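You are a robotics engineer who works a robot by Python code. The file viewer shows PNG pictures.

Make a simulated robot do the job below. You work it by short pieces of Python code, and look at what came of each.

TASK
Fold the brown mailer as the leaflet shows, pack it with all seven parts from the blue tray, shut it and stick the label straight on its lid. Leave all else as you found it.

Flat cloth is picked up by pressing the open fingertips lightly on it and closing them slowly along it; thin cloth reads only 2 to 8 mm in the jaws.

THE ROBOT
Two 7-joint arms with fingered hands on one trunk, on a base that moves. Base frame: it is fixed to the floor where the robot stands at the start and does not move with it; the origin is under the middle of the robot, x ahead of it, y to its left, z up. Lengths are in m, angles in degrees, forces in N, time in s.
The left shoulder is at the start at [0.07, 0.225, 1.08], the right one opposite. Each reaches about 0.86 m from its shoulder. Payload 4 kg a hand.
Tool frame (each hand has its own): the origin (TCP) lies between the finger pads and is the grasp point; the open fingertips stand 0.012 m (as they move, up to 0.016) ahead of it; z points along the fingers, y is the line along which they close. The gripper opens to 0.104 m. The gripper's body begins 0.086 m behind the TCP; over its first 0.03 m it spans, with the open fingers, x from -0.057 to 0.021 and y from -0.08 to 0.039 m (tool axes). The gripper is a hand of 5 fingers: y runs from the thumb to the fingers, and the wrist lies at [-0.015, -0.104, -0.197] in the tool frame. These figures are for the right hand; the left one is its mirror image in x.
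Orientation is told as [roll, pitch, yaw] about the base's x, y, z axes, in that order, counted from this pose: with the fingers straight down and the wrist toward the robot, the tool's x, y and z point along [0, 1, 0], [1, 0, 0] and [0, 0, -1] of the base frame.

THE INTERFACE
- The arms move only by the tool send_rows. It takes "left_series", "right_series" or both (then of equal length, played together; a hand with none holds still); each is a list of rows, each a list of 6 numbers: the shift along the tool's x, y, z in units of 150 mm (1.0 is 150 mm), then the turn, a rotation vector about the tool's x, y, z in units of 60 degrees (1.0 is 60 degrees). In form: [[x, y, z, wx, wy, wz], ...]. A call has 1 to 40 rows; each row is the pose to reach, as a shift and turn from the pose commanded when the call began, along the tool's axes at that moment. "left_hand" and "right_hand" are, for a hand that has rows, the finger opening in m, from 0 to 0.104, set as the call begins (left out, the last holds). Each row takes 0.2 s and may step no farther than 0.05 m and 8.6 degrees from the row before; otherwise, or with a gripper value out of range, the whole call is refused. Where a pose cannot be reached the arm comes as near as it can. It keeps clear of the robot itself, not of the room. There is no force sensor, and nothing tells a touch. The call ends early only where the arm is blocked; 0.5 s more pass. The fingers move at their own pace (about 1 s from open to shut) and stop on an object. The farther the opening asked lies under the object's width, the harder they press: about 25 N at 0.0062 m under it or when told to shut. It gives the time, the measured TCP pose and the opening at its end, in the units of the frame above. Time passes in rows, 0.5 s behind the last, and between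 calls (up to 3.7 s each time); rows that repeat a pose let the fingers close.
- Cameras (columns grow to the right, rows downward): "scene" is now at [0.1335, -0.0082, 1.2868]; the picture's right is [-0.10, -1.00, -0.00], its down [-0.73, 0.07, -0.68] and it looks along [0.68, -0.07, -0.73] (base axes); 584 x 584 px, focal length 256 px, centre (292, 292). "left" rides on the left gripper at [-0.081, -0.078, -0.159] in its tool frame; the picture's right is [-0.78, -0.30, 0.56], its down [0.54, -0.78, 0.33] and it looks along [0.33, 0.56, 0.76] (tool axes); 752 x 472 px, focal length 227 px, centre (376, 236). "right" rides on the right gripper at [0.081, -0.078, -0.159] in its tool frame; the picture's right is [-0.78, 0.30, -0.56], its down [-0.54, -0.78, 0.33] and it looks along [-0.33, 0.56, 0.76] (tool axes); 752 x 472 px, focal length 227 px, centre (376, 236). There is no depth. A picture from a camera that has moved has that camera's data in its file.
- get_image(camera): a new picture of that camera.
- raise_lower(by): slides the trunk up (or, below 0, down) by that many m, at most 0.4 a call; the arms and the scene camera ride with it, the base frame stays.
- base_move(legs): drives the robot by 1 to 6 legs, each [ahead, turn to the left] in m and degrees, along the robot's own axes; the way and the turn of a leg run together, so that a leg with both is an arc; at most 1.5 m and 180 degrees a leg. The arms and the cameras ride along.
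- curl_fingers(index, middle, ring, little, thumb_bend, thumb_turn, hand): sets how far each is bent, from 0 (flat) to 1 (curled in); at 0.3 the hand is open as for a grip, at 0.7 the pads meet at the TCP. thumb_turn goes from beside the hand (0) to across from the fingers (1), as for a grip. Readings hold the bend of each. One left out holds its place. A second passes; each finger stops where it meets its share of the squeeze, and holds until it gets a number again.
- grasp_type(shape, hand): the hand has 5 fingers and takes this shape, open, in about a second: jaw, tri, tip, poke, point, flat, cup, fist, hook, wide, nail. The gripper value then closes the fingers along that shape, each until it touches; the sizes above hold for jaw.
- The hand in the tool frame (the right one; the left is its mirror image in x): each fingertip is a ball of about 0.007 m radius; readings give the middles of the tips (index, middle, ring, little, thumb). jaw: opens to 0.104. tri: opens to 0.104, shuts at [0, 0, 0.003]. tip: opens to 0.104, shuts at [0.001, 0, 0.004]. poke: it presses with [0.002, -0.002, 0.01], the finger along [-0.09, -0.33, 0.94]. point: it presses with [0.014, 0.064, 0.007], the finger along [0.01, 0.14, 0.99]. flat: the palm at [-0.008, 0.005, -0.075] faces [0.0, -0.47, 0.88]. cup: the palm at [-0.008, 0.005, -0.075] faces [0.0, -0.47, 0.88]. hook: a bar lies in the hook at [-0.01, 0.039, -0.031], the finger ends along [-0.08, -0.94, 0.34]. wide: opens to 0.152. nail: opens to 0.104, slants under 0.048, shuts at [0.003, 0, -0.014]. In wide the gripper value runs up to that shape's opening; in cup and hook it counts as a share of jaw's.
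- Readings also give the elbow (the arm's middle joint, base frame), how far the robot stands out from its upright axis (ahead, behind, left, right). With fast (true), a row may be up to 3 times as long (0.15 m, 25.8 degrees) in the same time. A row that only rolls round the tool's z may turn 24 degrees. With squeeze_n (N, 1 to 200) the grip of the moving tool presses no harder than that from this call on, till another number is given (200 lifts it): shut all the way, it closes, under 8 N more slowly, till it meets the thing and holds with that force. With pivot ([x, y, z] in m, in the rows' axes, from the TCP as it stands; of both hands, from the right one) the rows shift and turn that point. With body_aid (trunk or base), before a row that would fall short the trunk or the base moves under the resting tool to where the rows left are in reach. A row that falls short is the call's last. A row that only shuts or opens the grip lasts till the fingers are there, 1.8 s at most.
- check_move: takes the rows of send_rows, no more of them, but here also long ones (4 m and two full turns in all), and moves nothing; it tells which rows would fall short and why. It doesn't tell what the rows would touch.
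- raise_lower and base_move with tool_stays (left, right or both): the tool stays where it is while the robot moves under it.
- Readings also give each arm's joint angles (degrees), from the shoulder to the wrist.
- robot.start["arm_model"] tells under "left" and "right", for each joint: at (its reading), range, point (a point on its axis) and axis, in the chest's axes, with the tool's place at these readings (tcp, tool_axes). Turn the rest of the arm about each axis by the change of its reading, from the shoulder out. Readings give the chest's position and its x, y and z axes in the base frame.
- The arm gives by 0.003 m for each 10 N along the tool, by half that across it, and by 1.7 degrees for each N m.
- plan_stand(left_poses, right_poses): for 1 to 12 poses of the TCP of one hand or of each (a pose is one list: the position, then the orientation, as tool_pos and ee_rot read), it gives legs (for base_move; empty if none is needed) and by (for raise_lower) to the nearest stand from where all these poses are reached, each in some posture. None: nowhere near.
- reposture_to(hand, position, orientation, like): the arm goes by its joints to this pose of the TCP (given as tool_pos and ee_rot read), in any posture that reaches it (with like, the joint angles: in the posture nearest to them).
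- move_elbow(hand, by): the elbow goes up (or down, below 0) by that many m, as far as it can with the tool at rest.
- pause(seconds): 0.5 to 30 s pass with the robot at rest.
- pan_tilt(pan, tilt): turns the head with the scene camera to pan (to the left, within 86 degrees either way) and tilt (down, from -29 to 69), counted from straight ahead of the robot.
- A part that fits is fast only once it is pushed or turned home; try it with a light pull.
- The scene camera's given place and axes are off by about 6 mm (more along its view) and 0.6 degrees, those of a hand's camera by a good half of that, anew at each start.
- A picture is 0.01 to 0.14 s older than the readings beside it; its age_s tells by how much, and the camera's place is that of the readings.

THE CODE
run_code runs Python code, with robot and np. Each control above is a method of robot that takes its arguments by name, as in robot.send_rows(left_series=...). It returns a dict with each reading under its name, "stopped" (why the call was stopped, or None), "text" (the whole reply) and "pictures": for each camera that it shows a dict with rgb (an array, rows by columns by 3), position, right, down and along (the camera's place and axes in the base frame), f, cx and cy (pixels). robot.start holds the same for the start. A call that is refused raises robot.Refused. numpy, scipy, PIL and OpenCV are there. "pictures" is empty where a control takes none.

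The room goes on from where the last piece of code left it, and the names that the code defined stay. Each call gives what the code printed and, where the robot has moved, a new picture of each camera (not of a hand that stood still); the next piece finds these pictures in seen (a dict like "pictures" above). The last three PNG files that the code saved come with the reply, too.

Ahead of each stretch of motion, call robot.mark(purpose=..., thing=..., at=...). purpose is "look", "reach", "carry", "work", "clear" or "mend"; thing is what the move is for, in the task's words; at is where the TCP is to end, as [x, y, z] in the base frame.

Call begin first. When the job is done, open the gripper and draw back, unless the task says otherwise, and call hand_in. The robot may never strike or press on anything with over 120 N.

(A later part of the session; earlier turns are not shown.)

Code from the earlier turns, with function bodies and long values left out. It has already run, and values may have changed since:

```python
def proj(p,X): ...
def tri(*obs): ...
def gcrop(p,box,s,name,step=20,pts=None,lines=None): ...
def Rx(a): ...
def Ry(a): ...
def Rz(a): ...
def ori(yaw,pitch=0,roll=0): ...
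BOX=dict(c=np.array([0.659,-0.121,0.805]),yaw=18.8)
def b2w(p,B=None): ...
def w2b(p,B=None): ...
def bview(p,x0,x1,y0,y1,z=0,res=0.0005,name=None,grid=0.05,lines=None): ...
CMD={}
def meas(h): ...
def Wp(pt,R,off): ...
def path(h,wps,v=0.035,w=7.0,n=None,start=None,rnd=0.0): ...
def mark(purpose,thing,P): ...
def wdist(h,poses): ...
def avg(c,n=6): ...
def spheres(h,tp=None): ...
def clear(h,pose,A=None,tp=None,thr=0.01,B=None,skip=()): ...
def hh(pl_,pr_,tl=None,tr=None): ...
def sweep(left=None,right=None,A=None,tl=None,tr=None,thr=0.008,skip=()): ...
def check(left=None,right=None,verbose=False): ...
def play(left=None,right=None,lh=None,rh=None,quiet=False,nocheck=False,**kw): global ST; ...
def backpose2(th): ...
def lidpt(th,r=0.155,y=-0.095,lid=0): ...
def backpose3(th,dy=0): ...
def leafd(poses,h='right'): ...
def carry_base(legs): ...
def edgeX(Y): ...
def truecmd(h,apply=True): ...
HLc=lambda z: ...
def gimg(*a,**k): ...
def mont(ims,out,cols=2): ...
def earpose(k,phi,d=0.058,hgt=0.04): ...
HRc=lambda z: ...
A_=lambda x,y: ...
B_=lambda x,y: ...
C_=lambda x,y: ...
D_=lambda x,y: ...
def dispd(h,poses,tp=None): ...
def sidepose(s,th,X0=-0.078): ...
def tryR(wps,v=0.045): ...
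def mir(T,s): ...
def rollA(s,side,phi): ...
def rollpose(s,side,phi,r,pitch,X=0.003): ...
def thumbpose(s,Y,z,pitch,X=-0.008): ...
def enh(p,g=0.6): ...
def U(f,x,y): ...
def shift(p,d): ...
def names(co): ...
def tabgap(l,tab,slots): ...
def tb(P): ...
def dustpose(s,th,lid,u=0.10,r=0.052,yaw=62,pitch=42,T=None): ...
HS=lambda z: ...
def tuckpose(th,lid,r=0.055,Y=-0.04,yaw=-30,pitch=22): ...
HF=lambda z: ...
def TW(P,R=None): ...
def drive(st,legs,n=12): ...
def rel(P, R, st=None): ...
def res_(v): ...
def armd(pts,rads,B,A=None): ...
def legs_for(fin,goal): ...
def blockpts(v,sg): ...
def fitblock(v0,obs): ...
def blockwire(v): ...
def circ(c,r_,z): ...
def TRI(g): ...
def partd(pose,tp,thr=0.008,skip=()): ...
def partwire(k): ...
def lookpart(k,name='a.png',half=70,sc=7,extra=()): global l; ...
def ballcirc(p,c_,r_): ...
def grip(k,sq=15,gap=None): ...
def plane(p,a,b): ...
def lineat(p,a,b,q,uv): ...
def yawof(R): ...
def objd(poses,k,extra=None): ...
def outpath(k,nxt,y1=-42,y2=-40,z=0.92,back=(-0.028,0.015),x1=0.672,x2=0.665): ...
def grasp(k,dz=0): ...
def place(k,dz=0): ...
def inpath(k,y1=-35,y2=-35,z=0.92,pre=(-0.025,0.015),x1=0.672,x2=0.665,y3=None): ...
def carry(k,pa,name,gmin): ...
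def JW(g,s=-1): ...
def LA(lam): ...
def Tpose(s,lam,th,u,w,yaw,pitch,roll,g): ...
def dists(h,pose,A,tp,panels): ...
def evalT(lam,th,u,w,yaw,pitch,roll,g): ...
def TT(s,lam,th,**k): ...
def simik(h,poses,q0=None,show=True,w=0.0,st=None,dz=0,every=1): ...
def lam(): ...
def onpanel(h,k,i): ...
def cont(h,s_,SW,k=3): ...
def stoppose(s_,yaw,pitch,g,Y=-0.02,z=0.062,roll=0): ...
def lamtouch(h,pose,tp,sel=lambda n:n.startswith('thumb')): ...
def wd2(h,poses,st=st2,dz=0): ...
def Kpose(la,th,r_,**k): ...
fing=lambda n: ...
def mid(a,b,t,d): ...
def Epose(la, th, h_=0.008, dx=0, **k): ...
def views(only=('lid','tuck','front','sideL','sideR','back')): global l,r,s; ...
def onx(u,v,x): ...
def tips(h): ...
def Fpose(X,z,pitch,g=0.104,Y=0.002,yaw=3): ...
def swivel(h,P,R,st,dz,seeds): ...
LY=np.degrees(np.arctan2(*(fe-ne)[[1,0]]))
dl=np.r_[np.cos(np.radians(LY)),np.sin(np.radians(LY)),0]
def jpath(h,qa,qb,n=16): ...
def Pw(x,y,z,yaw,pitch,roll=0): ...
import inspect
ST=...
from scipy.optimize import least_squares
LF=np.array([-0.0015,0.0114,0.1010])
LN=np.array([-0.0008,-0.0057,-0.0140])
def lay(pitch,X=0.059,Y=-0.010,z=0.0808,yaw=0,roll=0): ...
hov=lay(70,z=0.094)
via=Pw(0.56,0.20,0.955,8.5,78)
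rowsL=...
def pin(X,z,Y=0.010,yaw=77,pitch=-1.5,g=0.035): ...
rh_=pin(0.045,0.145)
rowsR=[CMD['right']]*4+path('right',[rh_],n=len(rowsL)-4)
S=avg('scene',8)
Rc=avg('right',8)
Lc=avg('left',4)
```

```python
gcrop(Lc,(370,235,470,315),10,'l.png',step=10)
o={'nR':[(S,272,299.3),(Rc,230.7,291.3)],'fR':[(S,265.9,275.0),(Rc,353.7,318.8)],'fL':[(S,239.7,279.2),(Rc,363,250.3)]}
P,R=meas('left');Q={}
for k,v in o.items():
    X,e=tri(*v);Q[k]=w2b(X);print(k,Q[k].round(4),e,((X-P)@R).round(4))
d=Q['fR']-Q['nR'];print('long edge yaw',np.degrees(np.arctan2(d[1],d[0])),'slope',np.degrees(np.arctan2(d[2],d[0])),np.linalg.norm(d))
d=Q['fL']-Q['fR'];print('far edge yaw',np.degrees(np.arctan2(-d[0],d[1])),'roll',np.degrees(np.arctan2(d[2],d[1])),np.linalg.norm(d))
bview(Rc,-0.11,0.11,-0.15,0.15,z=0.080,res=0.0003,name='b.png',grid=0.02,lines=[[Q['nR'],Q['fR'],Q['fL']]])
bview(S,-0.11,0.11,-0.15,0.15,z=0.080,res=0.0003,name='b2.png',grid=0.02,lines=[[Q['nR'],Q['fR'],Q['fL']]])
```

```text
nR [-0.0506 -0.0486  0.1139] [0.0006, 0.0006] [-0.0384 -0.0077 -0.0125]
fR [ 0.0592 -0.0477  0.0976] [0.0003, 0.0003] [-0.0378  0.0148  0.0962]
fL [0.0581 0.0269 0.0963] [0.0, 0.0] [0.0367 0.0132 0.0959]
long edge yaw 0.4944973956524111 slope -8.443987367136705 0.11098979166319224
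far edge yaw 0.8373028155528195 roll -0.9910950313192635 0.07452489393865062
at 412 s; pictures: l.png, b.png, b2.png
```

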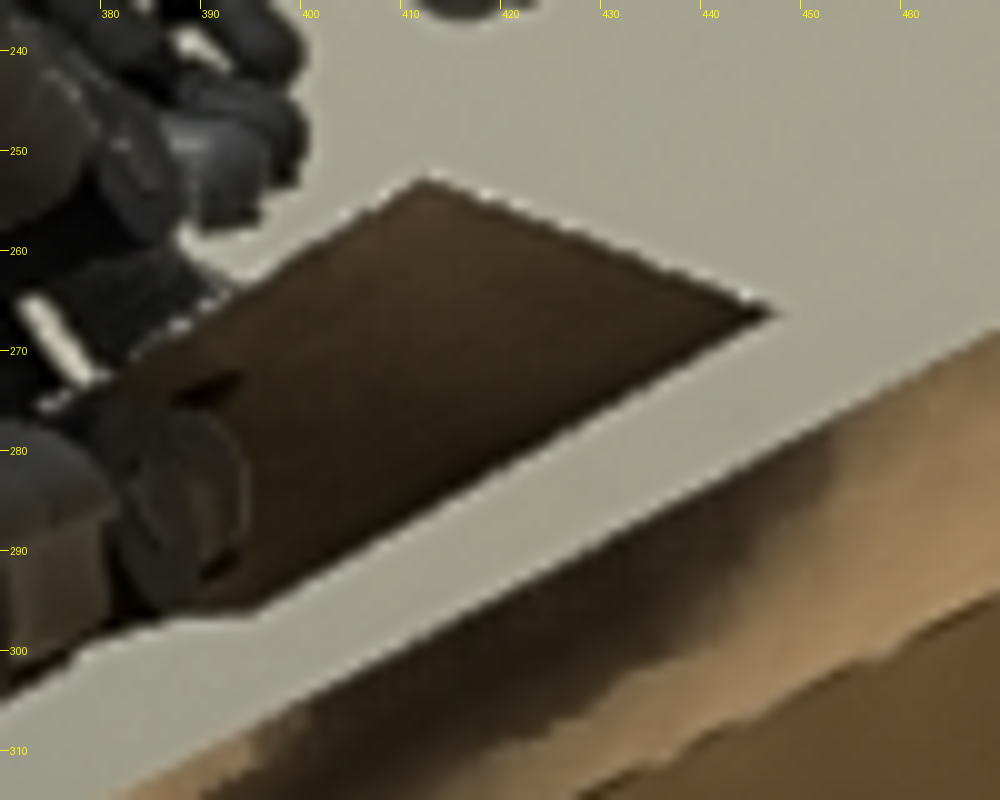

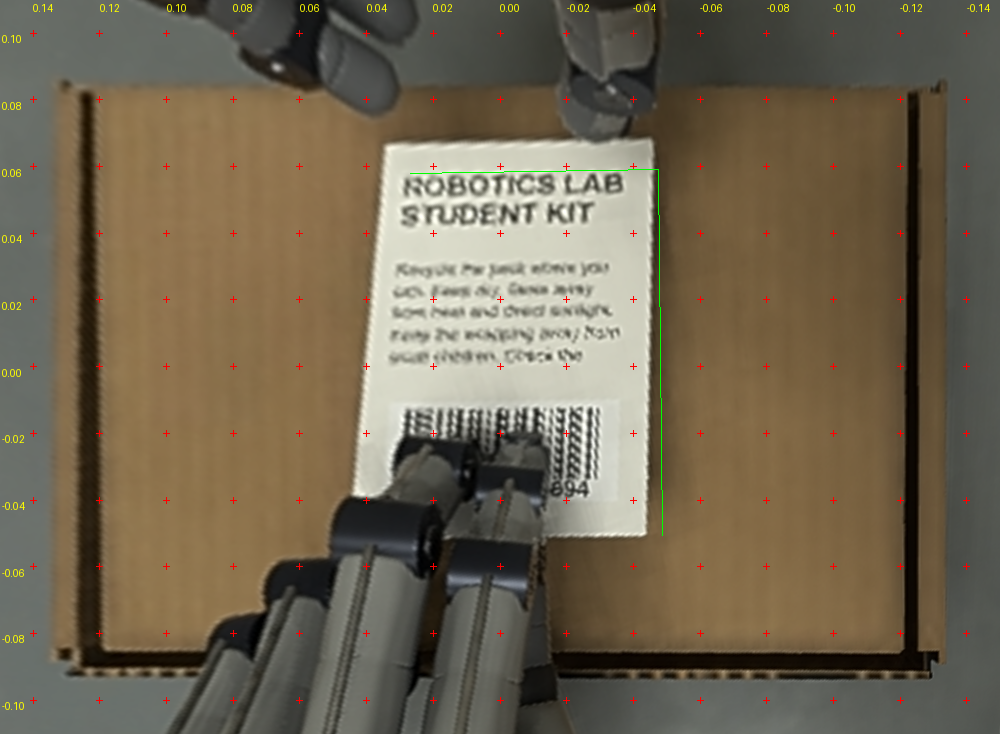

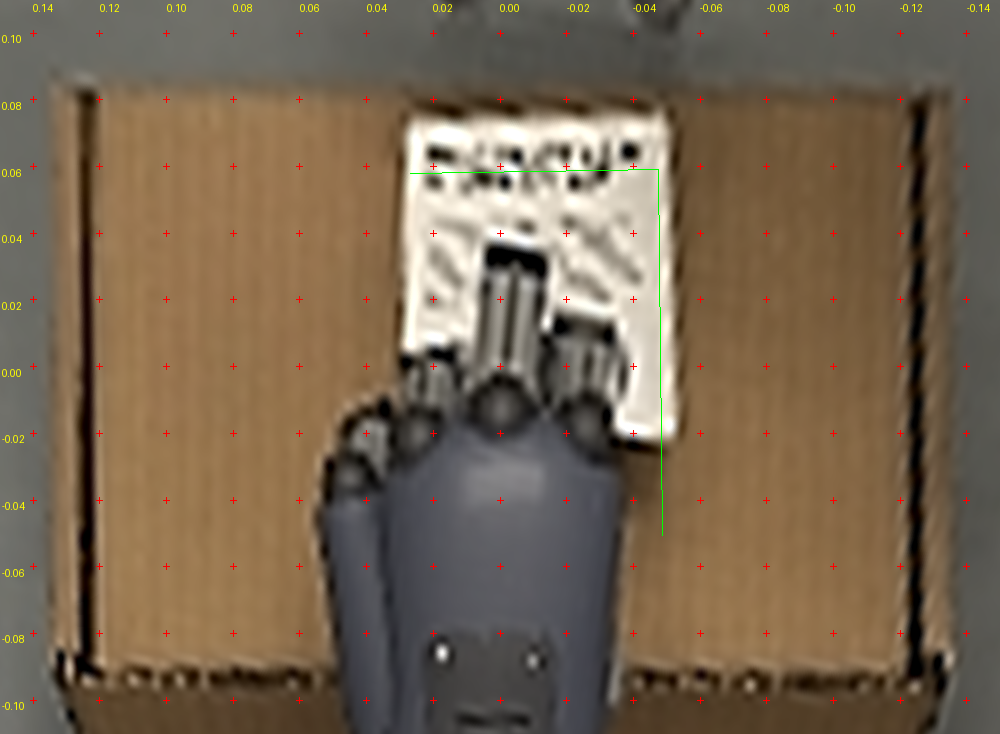

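```python
LF=np.array([-0.0005,0.0140,0.0960]);LN=np.array([-0.001,-0.0075,-0.0125])
def comp(h,des):
    P,R=meas(h);return (des[0]-(P-CMD[h][0]),des[1]@R.T@CMD[h][1])
d1=lay(65,X=0.0565,Y=-0.0105,z=0.0797,yaw=-0.8);print(w2b(d1[0]).round(4),clear('left',d1,thr=0.02),clear('left',d1,tp=TRI(0.012),thr=0.02))
l1=comp('left',d1);l1a=comp('left',lay(66,X=0.0565,Y=-0.0105,z=0.086,yaw=-0.8))
rowsL=path('left',[l1a+(0.006,),l1+(0.003,)],w=2.0)
r1=comp('right',pin(0.0405,0.099,Y=0.012))
rowsR=path('right',[r1],n=len(rowsL));print(len(rowsL))
mark('carry','label',d1[0])
play(left=rowsL,right=rowsR)
S=avg('scene',8);Rc=avg('right',8);Lc=avg('left',6)
gcrop(S,(200,250,320,350),8,'s.png',step=10)
gcrop(Rc,(200,150,480,400),4,'r.png',step=20)
gcrop(Lc,(340,200,500,330),7,'l.png',step=10)
print(tips('left'),tips('right'))
```

```text
[-0.0364 -0.0087  0.1076] {'lid:thumb': 8, 'tuck:thumb': 10, 'front:thumb': 11, 'lid:thumb_tip': 12} {'lid:thumb': 4, 'lid:thumb_tip': 7, 'tuck:thumb': 7, 'front:thumb': 8}
4
t 413.7 rows 4
left box [-0.0356 -0.0076  0.1072] err mm [ 4.2 -0.5 -1.4] deg 0.2 gap 0.0002 q [11.4, 10.1, -49.4, 96.7, -85.2, -54.9, 90.7]
right box [ 0.042  -0.0125  0.1023] err mm [ 3.3 -0.1 -2.1] deg 0.1 gap 0.0364 q [67.6, -1.9, -47.4, 39.1, 71.4, -75.5, -56.4]
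[[-0.0334 -0.0158  0.1073]
 [-0.0341  0.0021  0.1076]
 [-0.0967  0.0183  0.1306]
 [-0.1015  0.0303  0.1332]
 [-0.0367 -0.0074  0.0984]] [[ 0.0411  0.0127  0.0977]
 [ 0.0586  0.0093  0.0982]
 [ 0.0745  0.007   0.1018]
 [ 0.0888  0.0045  0.1135]
 [ 0.0363 -0.0368  0.0999]]
at 414 s; pictures: scene, right, left, s.png, r.png, l.png
```

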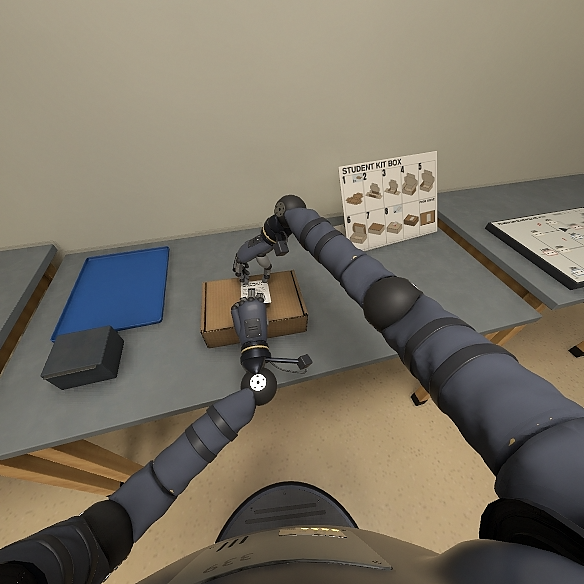

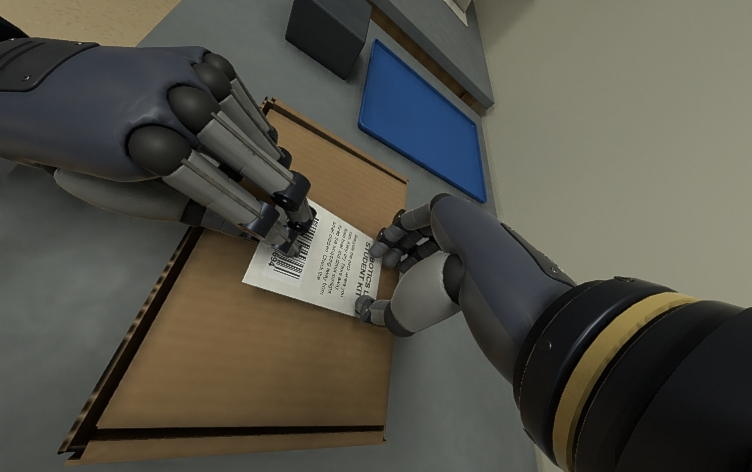

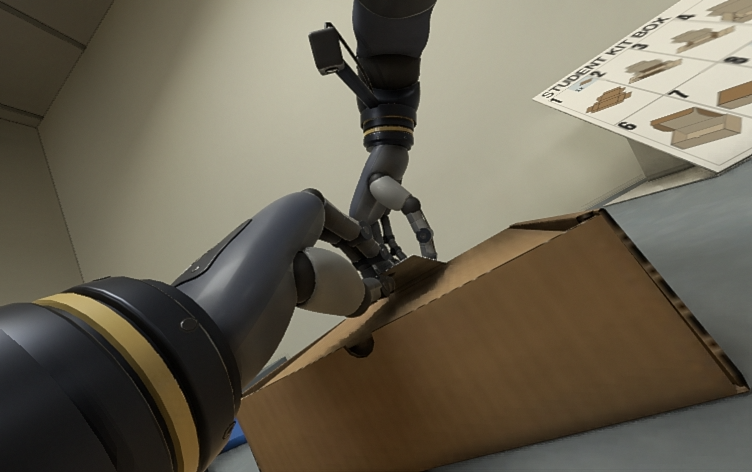

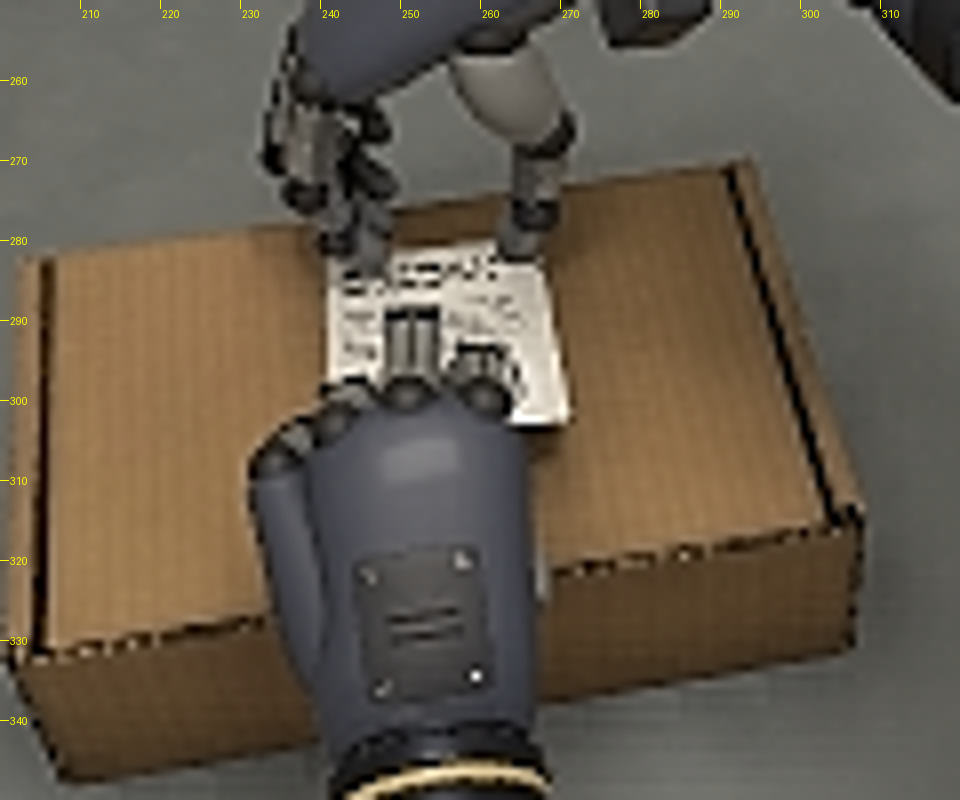

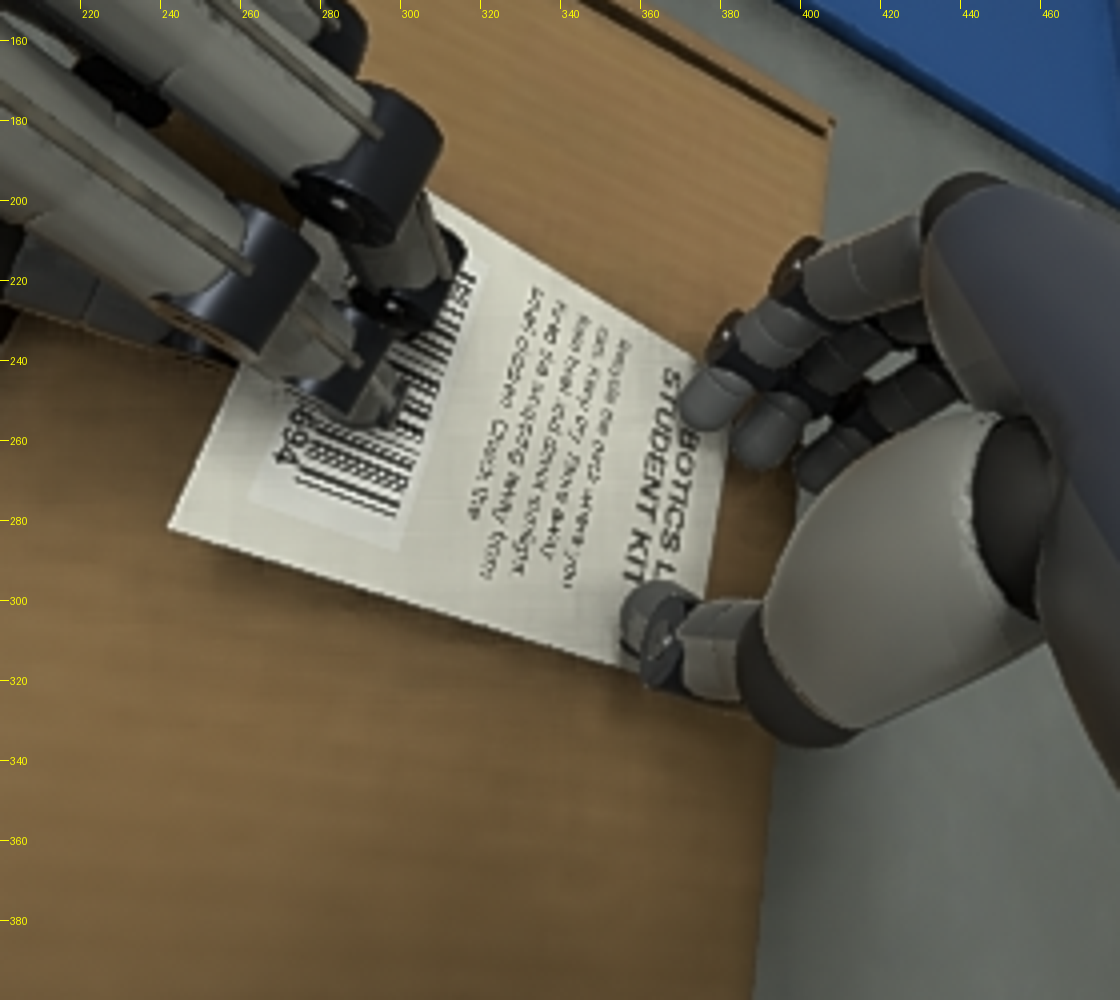

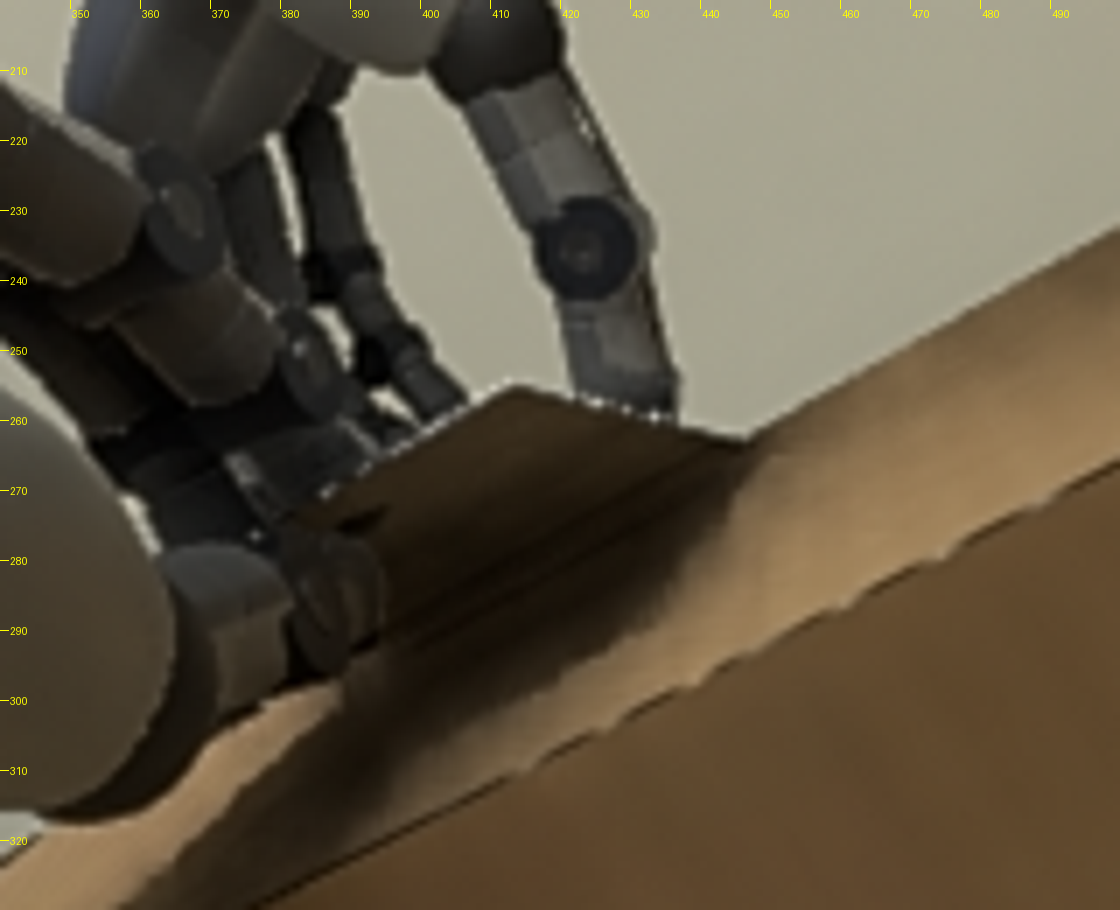

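```python
def lcorn(x):
    X,Y,z,yaw,sl,ro,Ln,Wd=x
    Rm=Rz(yaw)@Ry(sl)@Rx(ro)
    c={'fR':[0,-Wd/2,0],'fL':[0,Wd/2,0],'nR':[-Ln,-Wd/2,0],'nL':[-Ln,Wd/2,0]}
    return {k:b2w(np.array([X,Y,z])+Rm@np.array(v)) for k,v in c.items()}
def edgepts(p,A,B,t0,t1,n=25,hw=3.0):
    g=p['rgb'].astype(float)[...,2];a,b=proj(p,A),proj(p,B);d=(b-a)/np.linalg.norm(b-a);nn=np.array([-d[1],d[0]]);out=[]
    from scipy.ndimage import map_coordinates
    for t in np.linspace(t0,t1,n):
        c=a+(b-a)*t;s=np.arange(-hw,hw+.01,0.1);uv=c+s[:,None]*nn
        v=map_coordinates(g,[uv[:,1]-0.5,uv[:,0]-0.5],order=3);dv=np.abs(np.gradient(v));i=dv.argmax()
        if dv[i]>2: out.append(uv[i])
    return np.array(out)
def lfit(x0,E,Cn=(),fix=None):
    x=np.array(x0,float)
    for it in range(3):
        C=lcorn(x);ob=[(p,a,b,edgepts(p,C[a],C[b],t0,t1,hw=4 if it==0 else 2.5)) for p,a,b,t0,t1 in E]
        def res(x):
            C=lcorn(x);r=[]
            for p,a,b,uv in ob:
                if len(uv)==0: continue
                A,B=proj(p,C[a]),proj(p,C[b]);d=(B-A)/np.linalg.norm(B-A);r+=list((uv-A)@np.array([-d[1],d[0]]))
            for p,k,u,v in Cn:r+=list(2*(proj(p,C[k])-[u,v]))
            for i,(val,sg) in (fix or {}).items():r.append((x[i]-val)/sg)
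            return np.array(r)
        s=least_squares(res,x,loss='soft_l1',f_scale=0.4,x_scale=[.001,.001,.001,1,1,1,.001,.001]);x=s.x
    return x,np.sqrt(np.mean(s.fun**2))
E=[(Rc,'nR','fR',0.03,0.72),(Rc,'nL','fL',0.35,0.8),(Rc,'fL','fR',0.35,0.7),(Rc,'nR','nL',0.03,0.35),(S,'nR','fR',0.05,0.8),(S,'nL','fL',0.4,0.85),(S,'fL','fR',0.35,0.7),(S,'nR','nL',0.03,0.15)]
x,e=lfit([0.057,-0.009,0.083,0,11,0,0.111,0.075],E,fix={6:(0.111,0.001),7:(0.075,0.001)});print(x.round(4),e)
C=lcorn(x);Ln_=[[C['nR'],C['fR'],C['fL'],C['nL'],C['nR']]]
print({k:w2b(v).round(4) for k,v in C.items()})
gcrop(Rc,(200,150,480,400),4,'r.png',step=20,lines=Ln_);gcrop(Lc,(340,200,500,330),7,'l.png',step=10,lines=Ln_);gcrop(S,(200,250,320,350),8,'s.png',step=10,lines=Ln_)
```

```text
[ 0.0592 -0.0105  0.0816 -2.0093 12.4194  3.2858  0.1121  0.0743] 0.7010687894732629
{'fR': array([ 0.0575, -0.0476,  0.0795]), 'fL': array([0.061 , 0.0265, 0.0837]), 'nR': array([-0.0519, -0.0437,  0.1036]), 'nL': array([-0.0484,  0.0303,  0.1078])}
at 414 s; pictures: r.png, l.png, s.png
```

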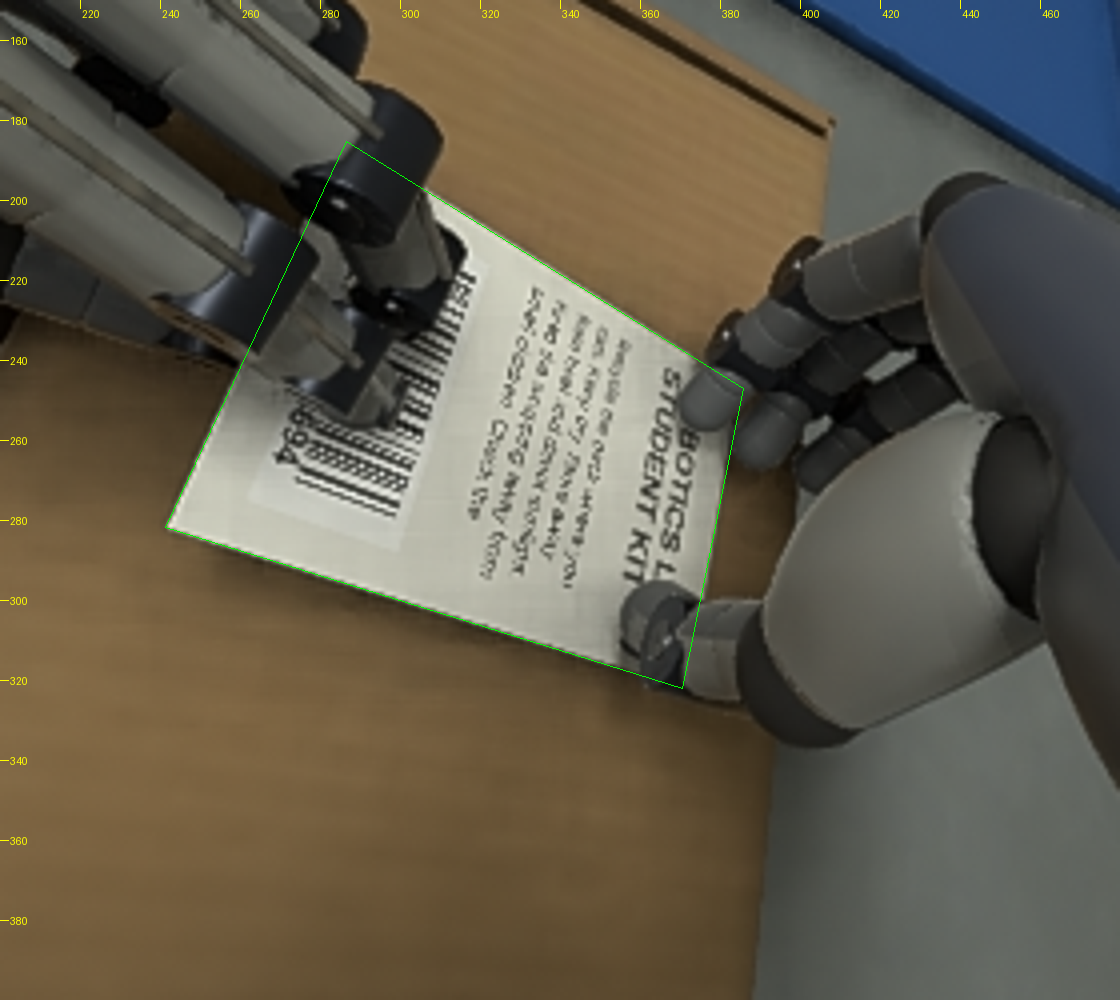

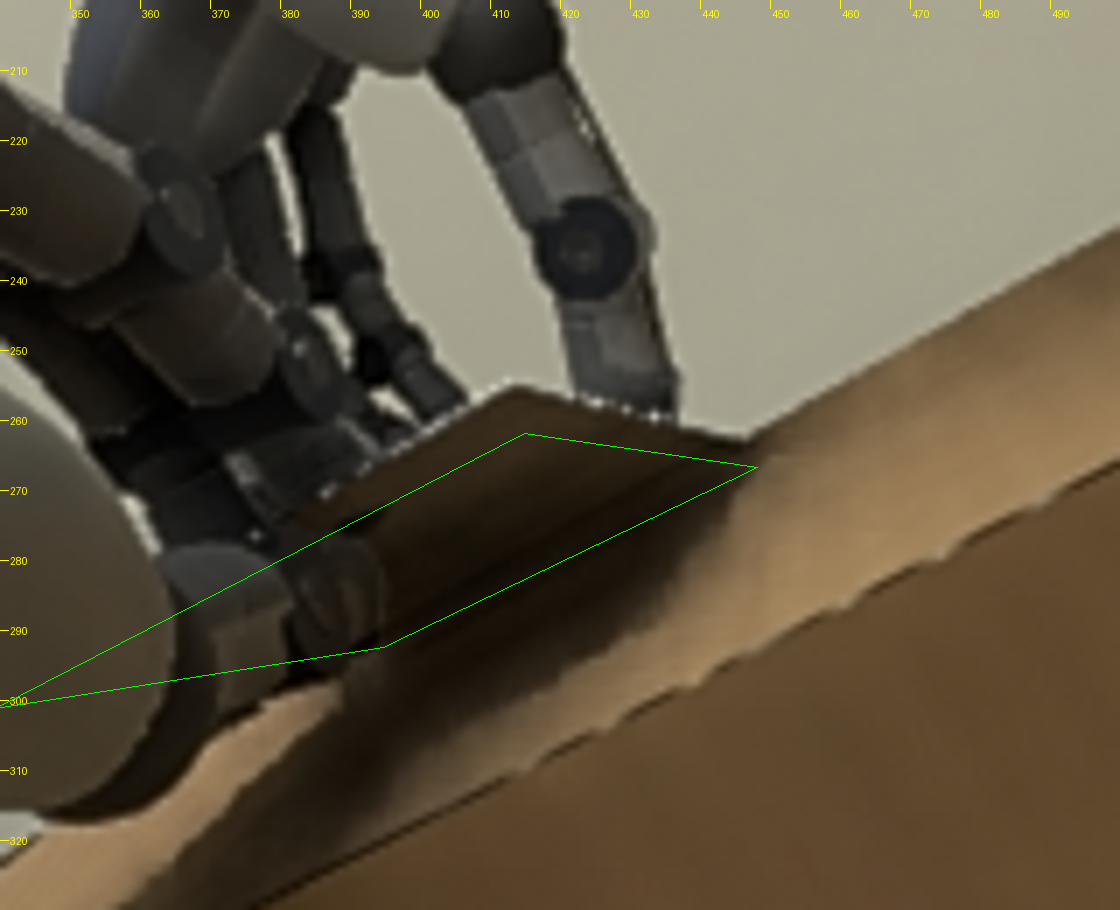

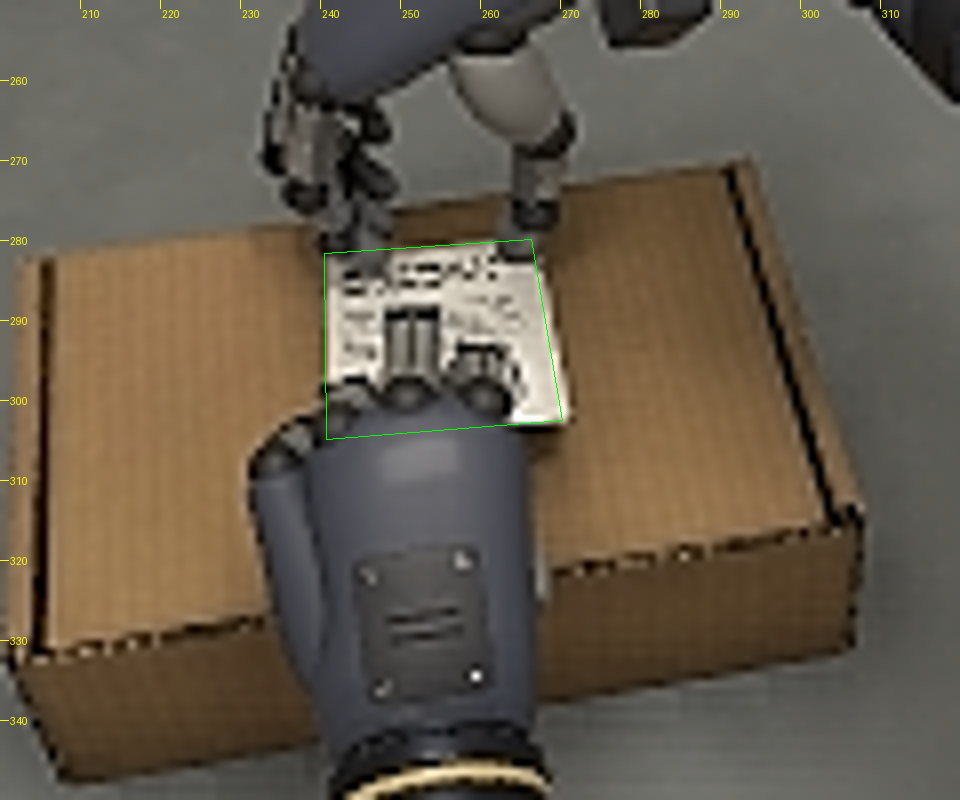

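```python
for fx in ({5:(0,0.02),6:(0.112,0.002),7:(0.075,0.002)},{5:(0,0.02),2:(0.0815,0.0001),6:(0.112,0.003),7:(0.075,0.003)}):
  for EE in (E,E[:4]):
    x,e=lfit([0.057,-0.009,0.083,0,12,0,0.111,0.075],EE,fix=fx);print(x.round(4),round(e,2))
x,e=lfit([0.057,-0.009,0.083,0,12,0,0.111,0.075],E[:4],fix={6:(0.112,0.0002),7:(0.075,0.0002)});print('free',x.round(4),round(e,2))
bview(Rc,-0.11,0.11,-0.15,0.15,z=0.080,res=0.0003,name='b.png',grid=0.02)
```

```text
[ 0.0591 -0.01    0.0816 -2.2532 11.7923  0.0006  0.1119  0.0762] 0.72
[ 0.0584 -0.0103  0.0829 -1.7621 12.9925  0.      0.1119  0.0751] 0.12
[ 0.0592 -0.01    0.0815 -2.2553 11.8115  0.0006  0.112   0.0762] 0.71
[ 0.0592 -0.0098  0.0815 -1.7699 12.9717  0.      0.1128  0.0757] 0.11
free [ 0.0585 -0.0103  0.0828 -1.7511 13.0223  0.2508  0.112   0.075 ] 0.11
at 414 s; pictures: b.png
```

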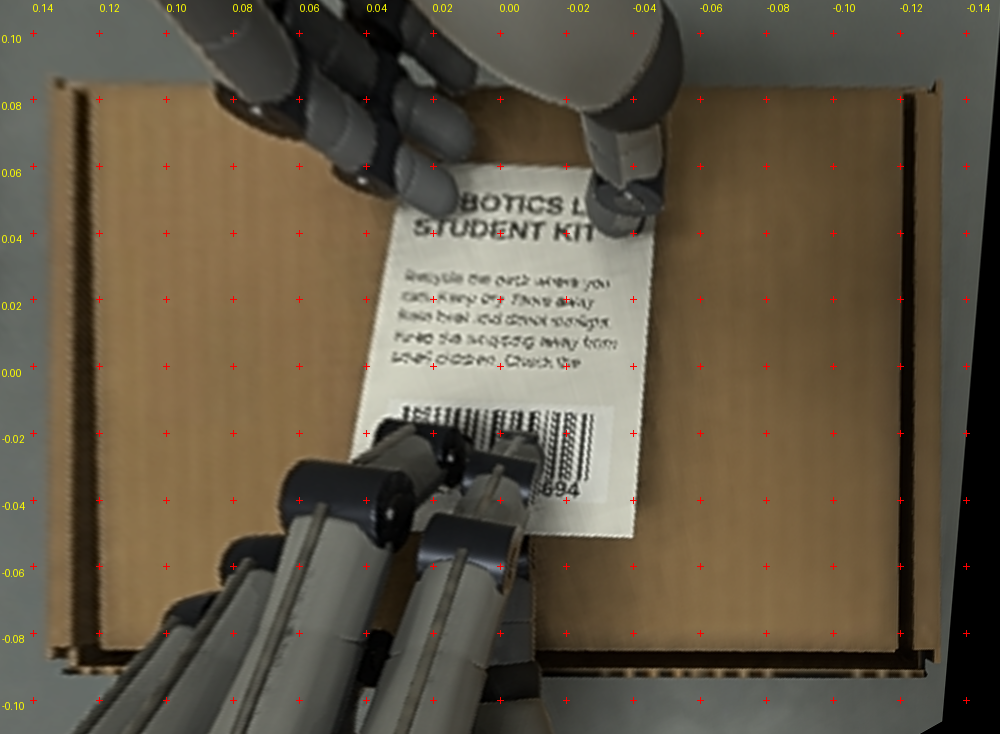

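```python
c=b2w(np.array([0.0585,-0.0103,0.082]));P,R=CMD['left'];Pm,_=meas('left')
l2=(P+(Rz(1.6)@(Pm-c)+c-Pm)-0.0012*Rz(BOX['yaw'])[:,0],Rz(1.6)@R)
rowsL=path('left',[l2],n=2)+[l2]*3
r2=shift(CMD['right'],(-0.001,0.0005,-0.006))
rowsR=[CMD['right']]*2+path('right',[r2],n=3)
mark('work','label',r2[0])
play(left=rowsL,right=rowsR)
S=avg('scene',6);Rc=avg('right',8);Lc=avg('left',6)
x,e=lfit([0.057,-0.010,0.082,0,13,0,0.112,0.075],[(Rc,)+k[1:] for k in E[:4]],fix={6:(0.112,0.0002),7:(0.075,0.0002)});print('free',x.round(4),round(e,2))
C=lcorn(x);Ln_=[[C['nR'],C['fR'],C['fL'],C['nL'],C['nR']]]
gcrop(Rc,(200,150,480,400),4,'r.png',step=20,lines=Ln_)
gcrop(Lc,(340,200,500,330),7,'l.png',step=10)
print(tips('left'),tips('right'),ST['right_fingertips'])
```

```text
t 414.8 rows 5
left box [-0.039  -0.0103  0.1065] err mm [ 2.  -0.6 -2.1] deg 0.3 gap 0.0002 q [11.3, 8.3, -49.3, 96.0, -85.6, -56.5, 89.3]
right box [ 0.0408 -0.0123  0.0971] err mm [ 3.1 -0.4 -1.3] deg 0.3 gap 0.0368 q [67.1, -2.0, -47.5, 39.2, 71.3, -75.1, -56.5]
free [ 0.0578 -0.0109  0.0831 -0.2766 13.4127 -0.3367  0.112   0.075 ] 0.12
[[-0.0366 -0.0184  0.1066]
 [-0.0378 -0.0006  0.1069]
 [-0.1008  0.0138  0.1304]
 [-0.1059  0.0256  0.133 ]
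 [-0.0402 -0.0101  0.0978]] [[ 0.0399  0.0129  0.0926]
 [ 0.0574  0.0095  0.0931]
 [ 0.0734  0.0072  0.0967]
 [ 0.0877  0.0046  0.1084]
 [ 0.0351 -0.0365  0.0946]] [[0.0065, 0.0245, 0.0038], [-0.0113, 0.0251, 0.0033], [-0.0274, 0.0263, -0.0003], [-0.0419, 0.0266, -0.012], [0.0002, -0.0248, 0.0032]]
at 415 s; pictures: scene, right, left, r.png, l.png
```

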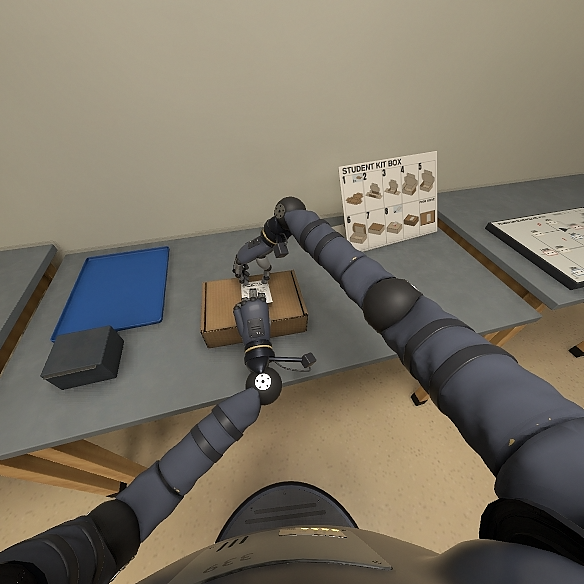

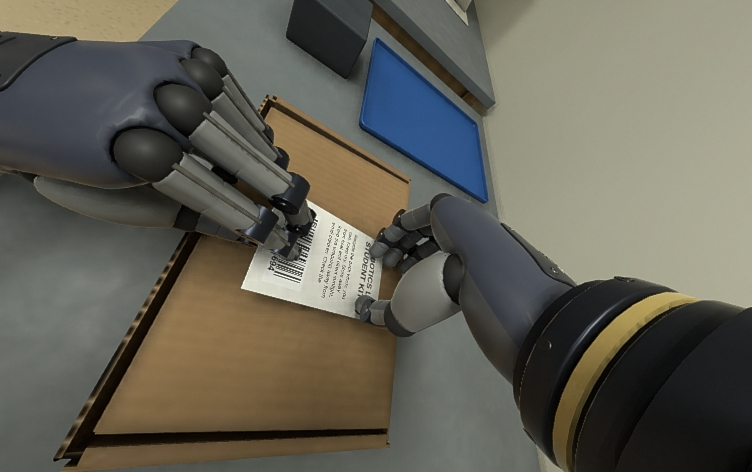

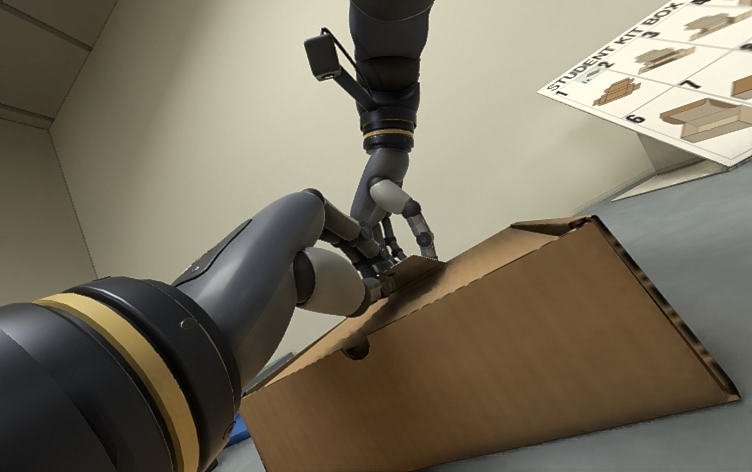

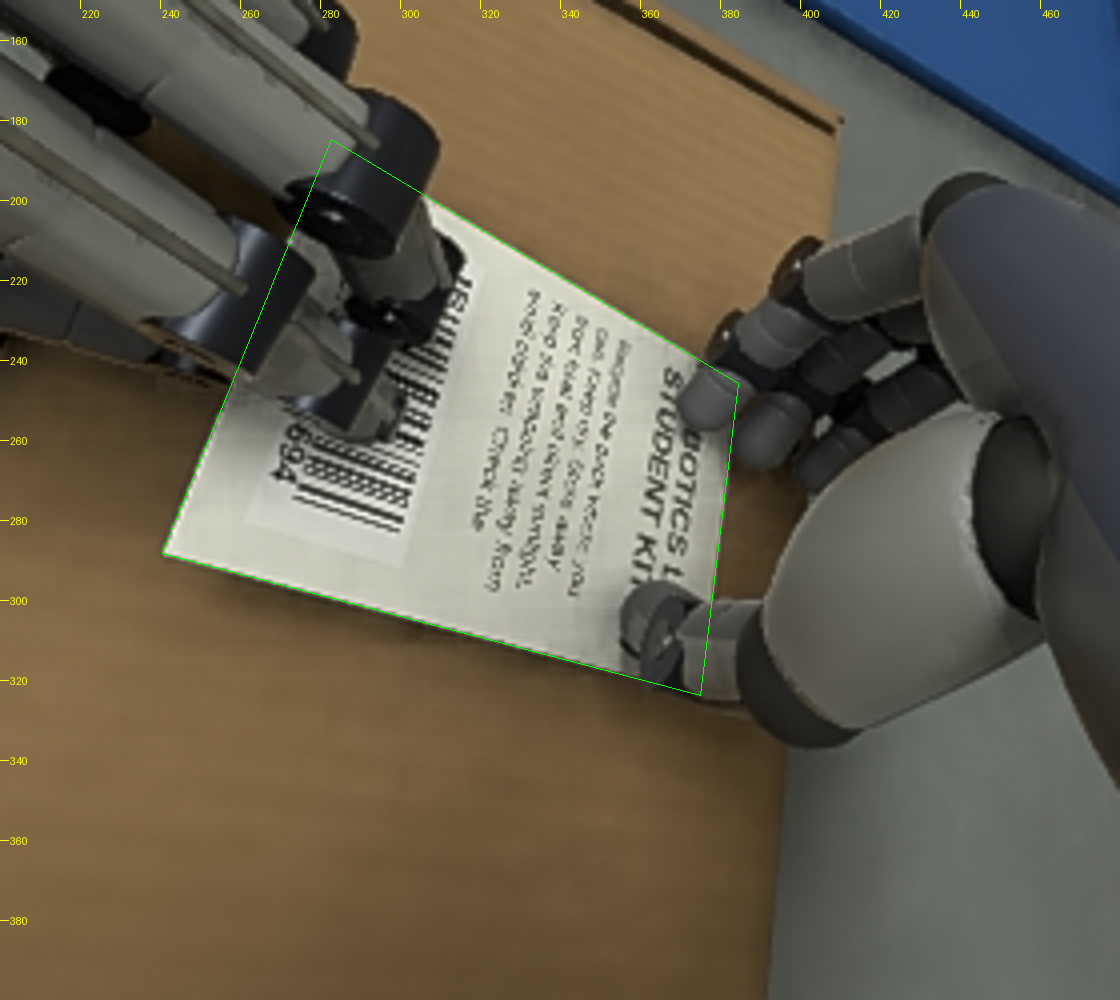

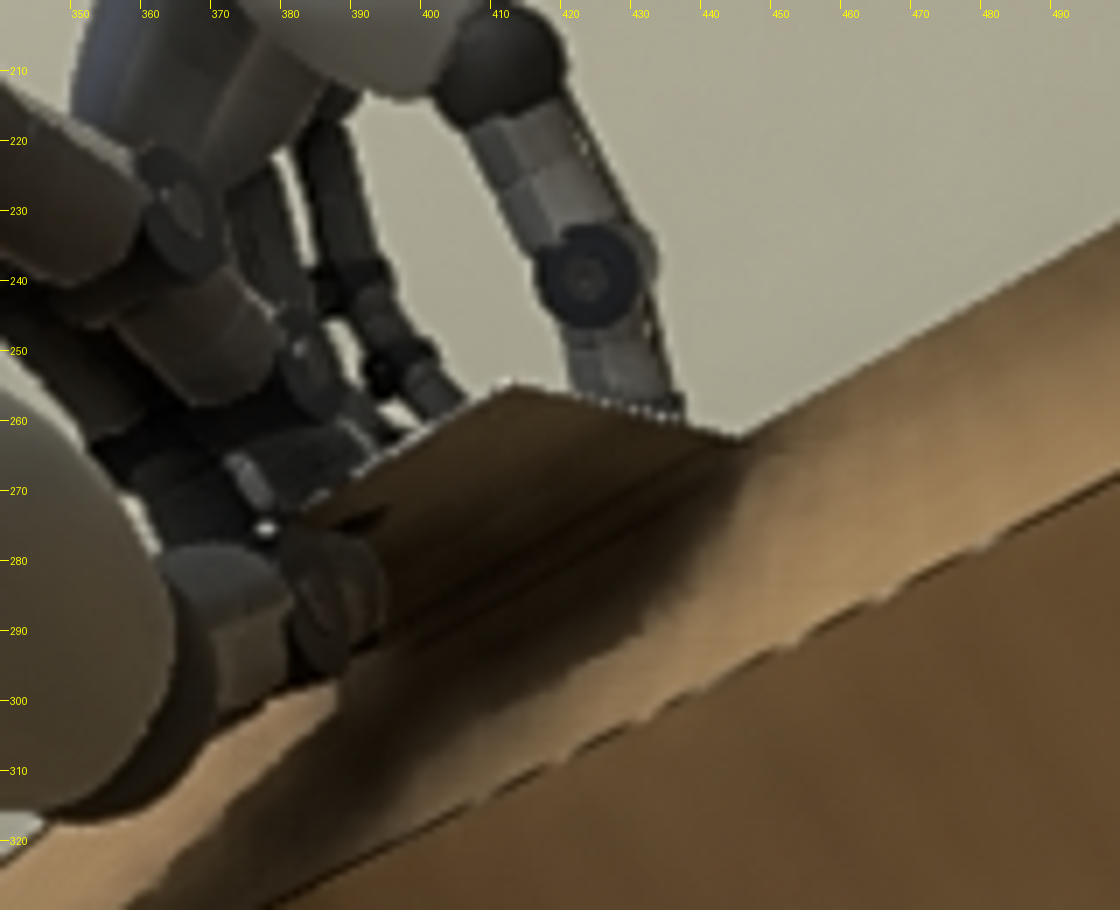

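```python
l0=CMD['left'];la=shift(l0,(0,0,0.001));lb=shift(l0,(-0.030,0,0.003));lc=shift(l0,(-0.050,0,0.012))
rowsL=[la]*4+path('left',[lb,lc],v=0.009,start=la,rnd=0.5)
r0=CMD['right'];ra=shift(r0,(0,0,-0.004));rb=shift(r0,(0,0,-0.006))
rowsR=path('right',[ra],n=3)+[ra]*2+path('right',[rb],n=4,start=ra)
for p in rowsL: print(clear('left',p,tp=TRI(0.012),thr=0.008))
mark('clear','label',lc[0])
play(left=rowsL,right=rowsR,lh=0.012)
S=avg('scene',6);Rc=avg('right',8);Lc=avg('left',6)
gcrop(Rc,(200,150,480,400),4,'r.png',step=20,lines=Ln_)
gcrop(Lc,(340,200,500,330),7,'l.png',step=10)
bview(Rc,-0.11,0.11,-0.15,0.15,z=0.080,res=0.0003,name='b.png',grid=0.02)
print(tips('left'),tips('right'),ST['right_fingertips'])
```

```text
{'lid:thumb': 6}
{'lid:thumb': 6}
{'lid:thumb': 6}
{'lid:thumb': 6}
{'lid:thumb': 6, 'tuck:thumb': 8}
{'lid:thumb': 7, 'tuck:thumb': 7}
{'front:thumb': 8}
{}
{}
{}
t 417.3 rows 10
left box [-0.0881 -0.0094  0.1206] err mm [ 3.   0.3 -0. ] deg 0.3 gap 0.0128 q [5.3, 9.4, -51.5, 104.9, -87.3, -59.1, 84.3]
right box [ 0.0386 -0.0125  0.092 ] err mm [ 0.9 -0.6 -0.4] deg 0.4 gap 0.0367 q [67.7, -1.6, -50.4, 38.5, 74.2, -73.7, -56.8]
[[-0.0789 -0.0188  0.1298]
 [-0.079  -0.0001  0.1315]
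 [-0.1409  0.015   0.1373]
 [-0.1481  0.026   0.1398]
 [-0.0904 -0.0097  0.1073]] [[ 0.0377  0.0127  0.0876]
 [ 0.0547  0.0084  0.0877]
 [ 0.0712  0.007   0.0916]
 [ 0.0854  0.0043  0.1032]
 [ 0.0328 -0.0367  0.0895]] [[0.0065, 0.0245, 0.0038], [-0.011, 0.0241, 0.0037], [-0.0274, 0.0263, -0.0003], [-0.0419, 0.0266, -0.012], [0.0002, -0.0248, 0.0032]]
at 417 s; pictures: scene, right, left, r.png, l.png, b.png
```

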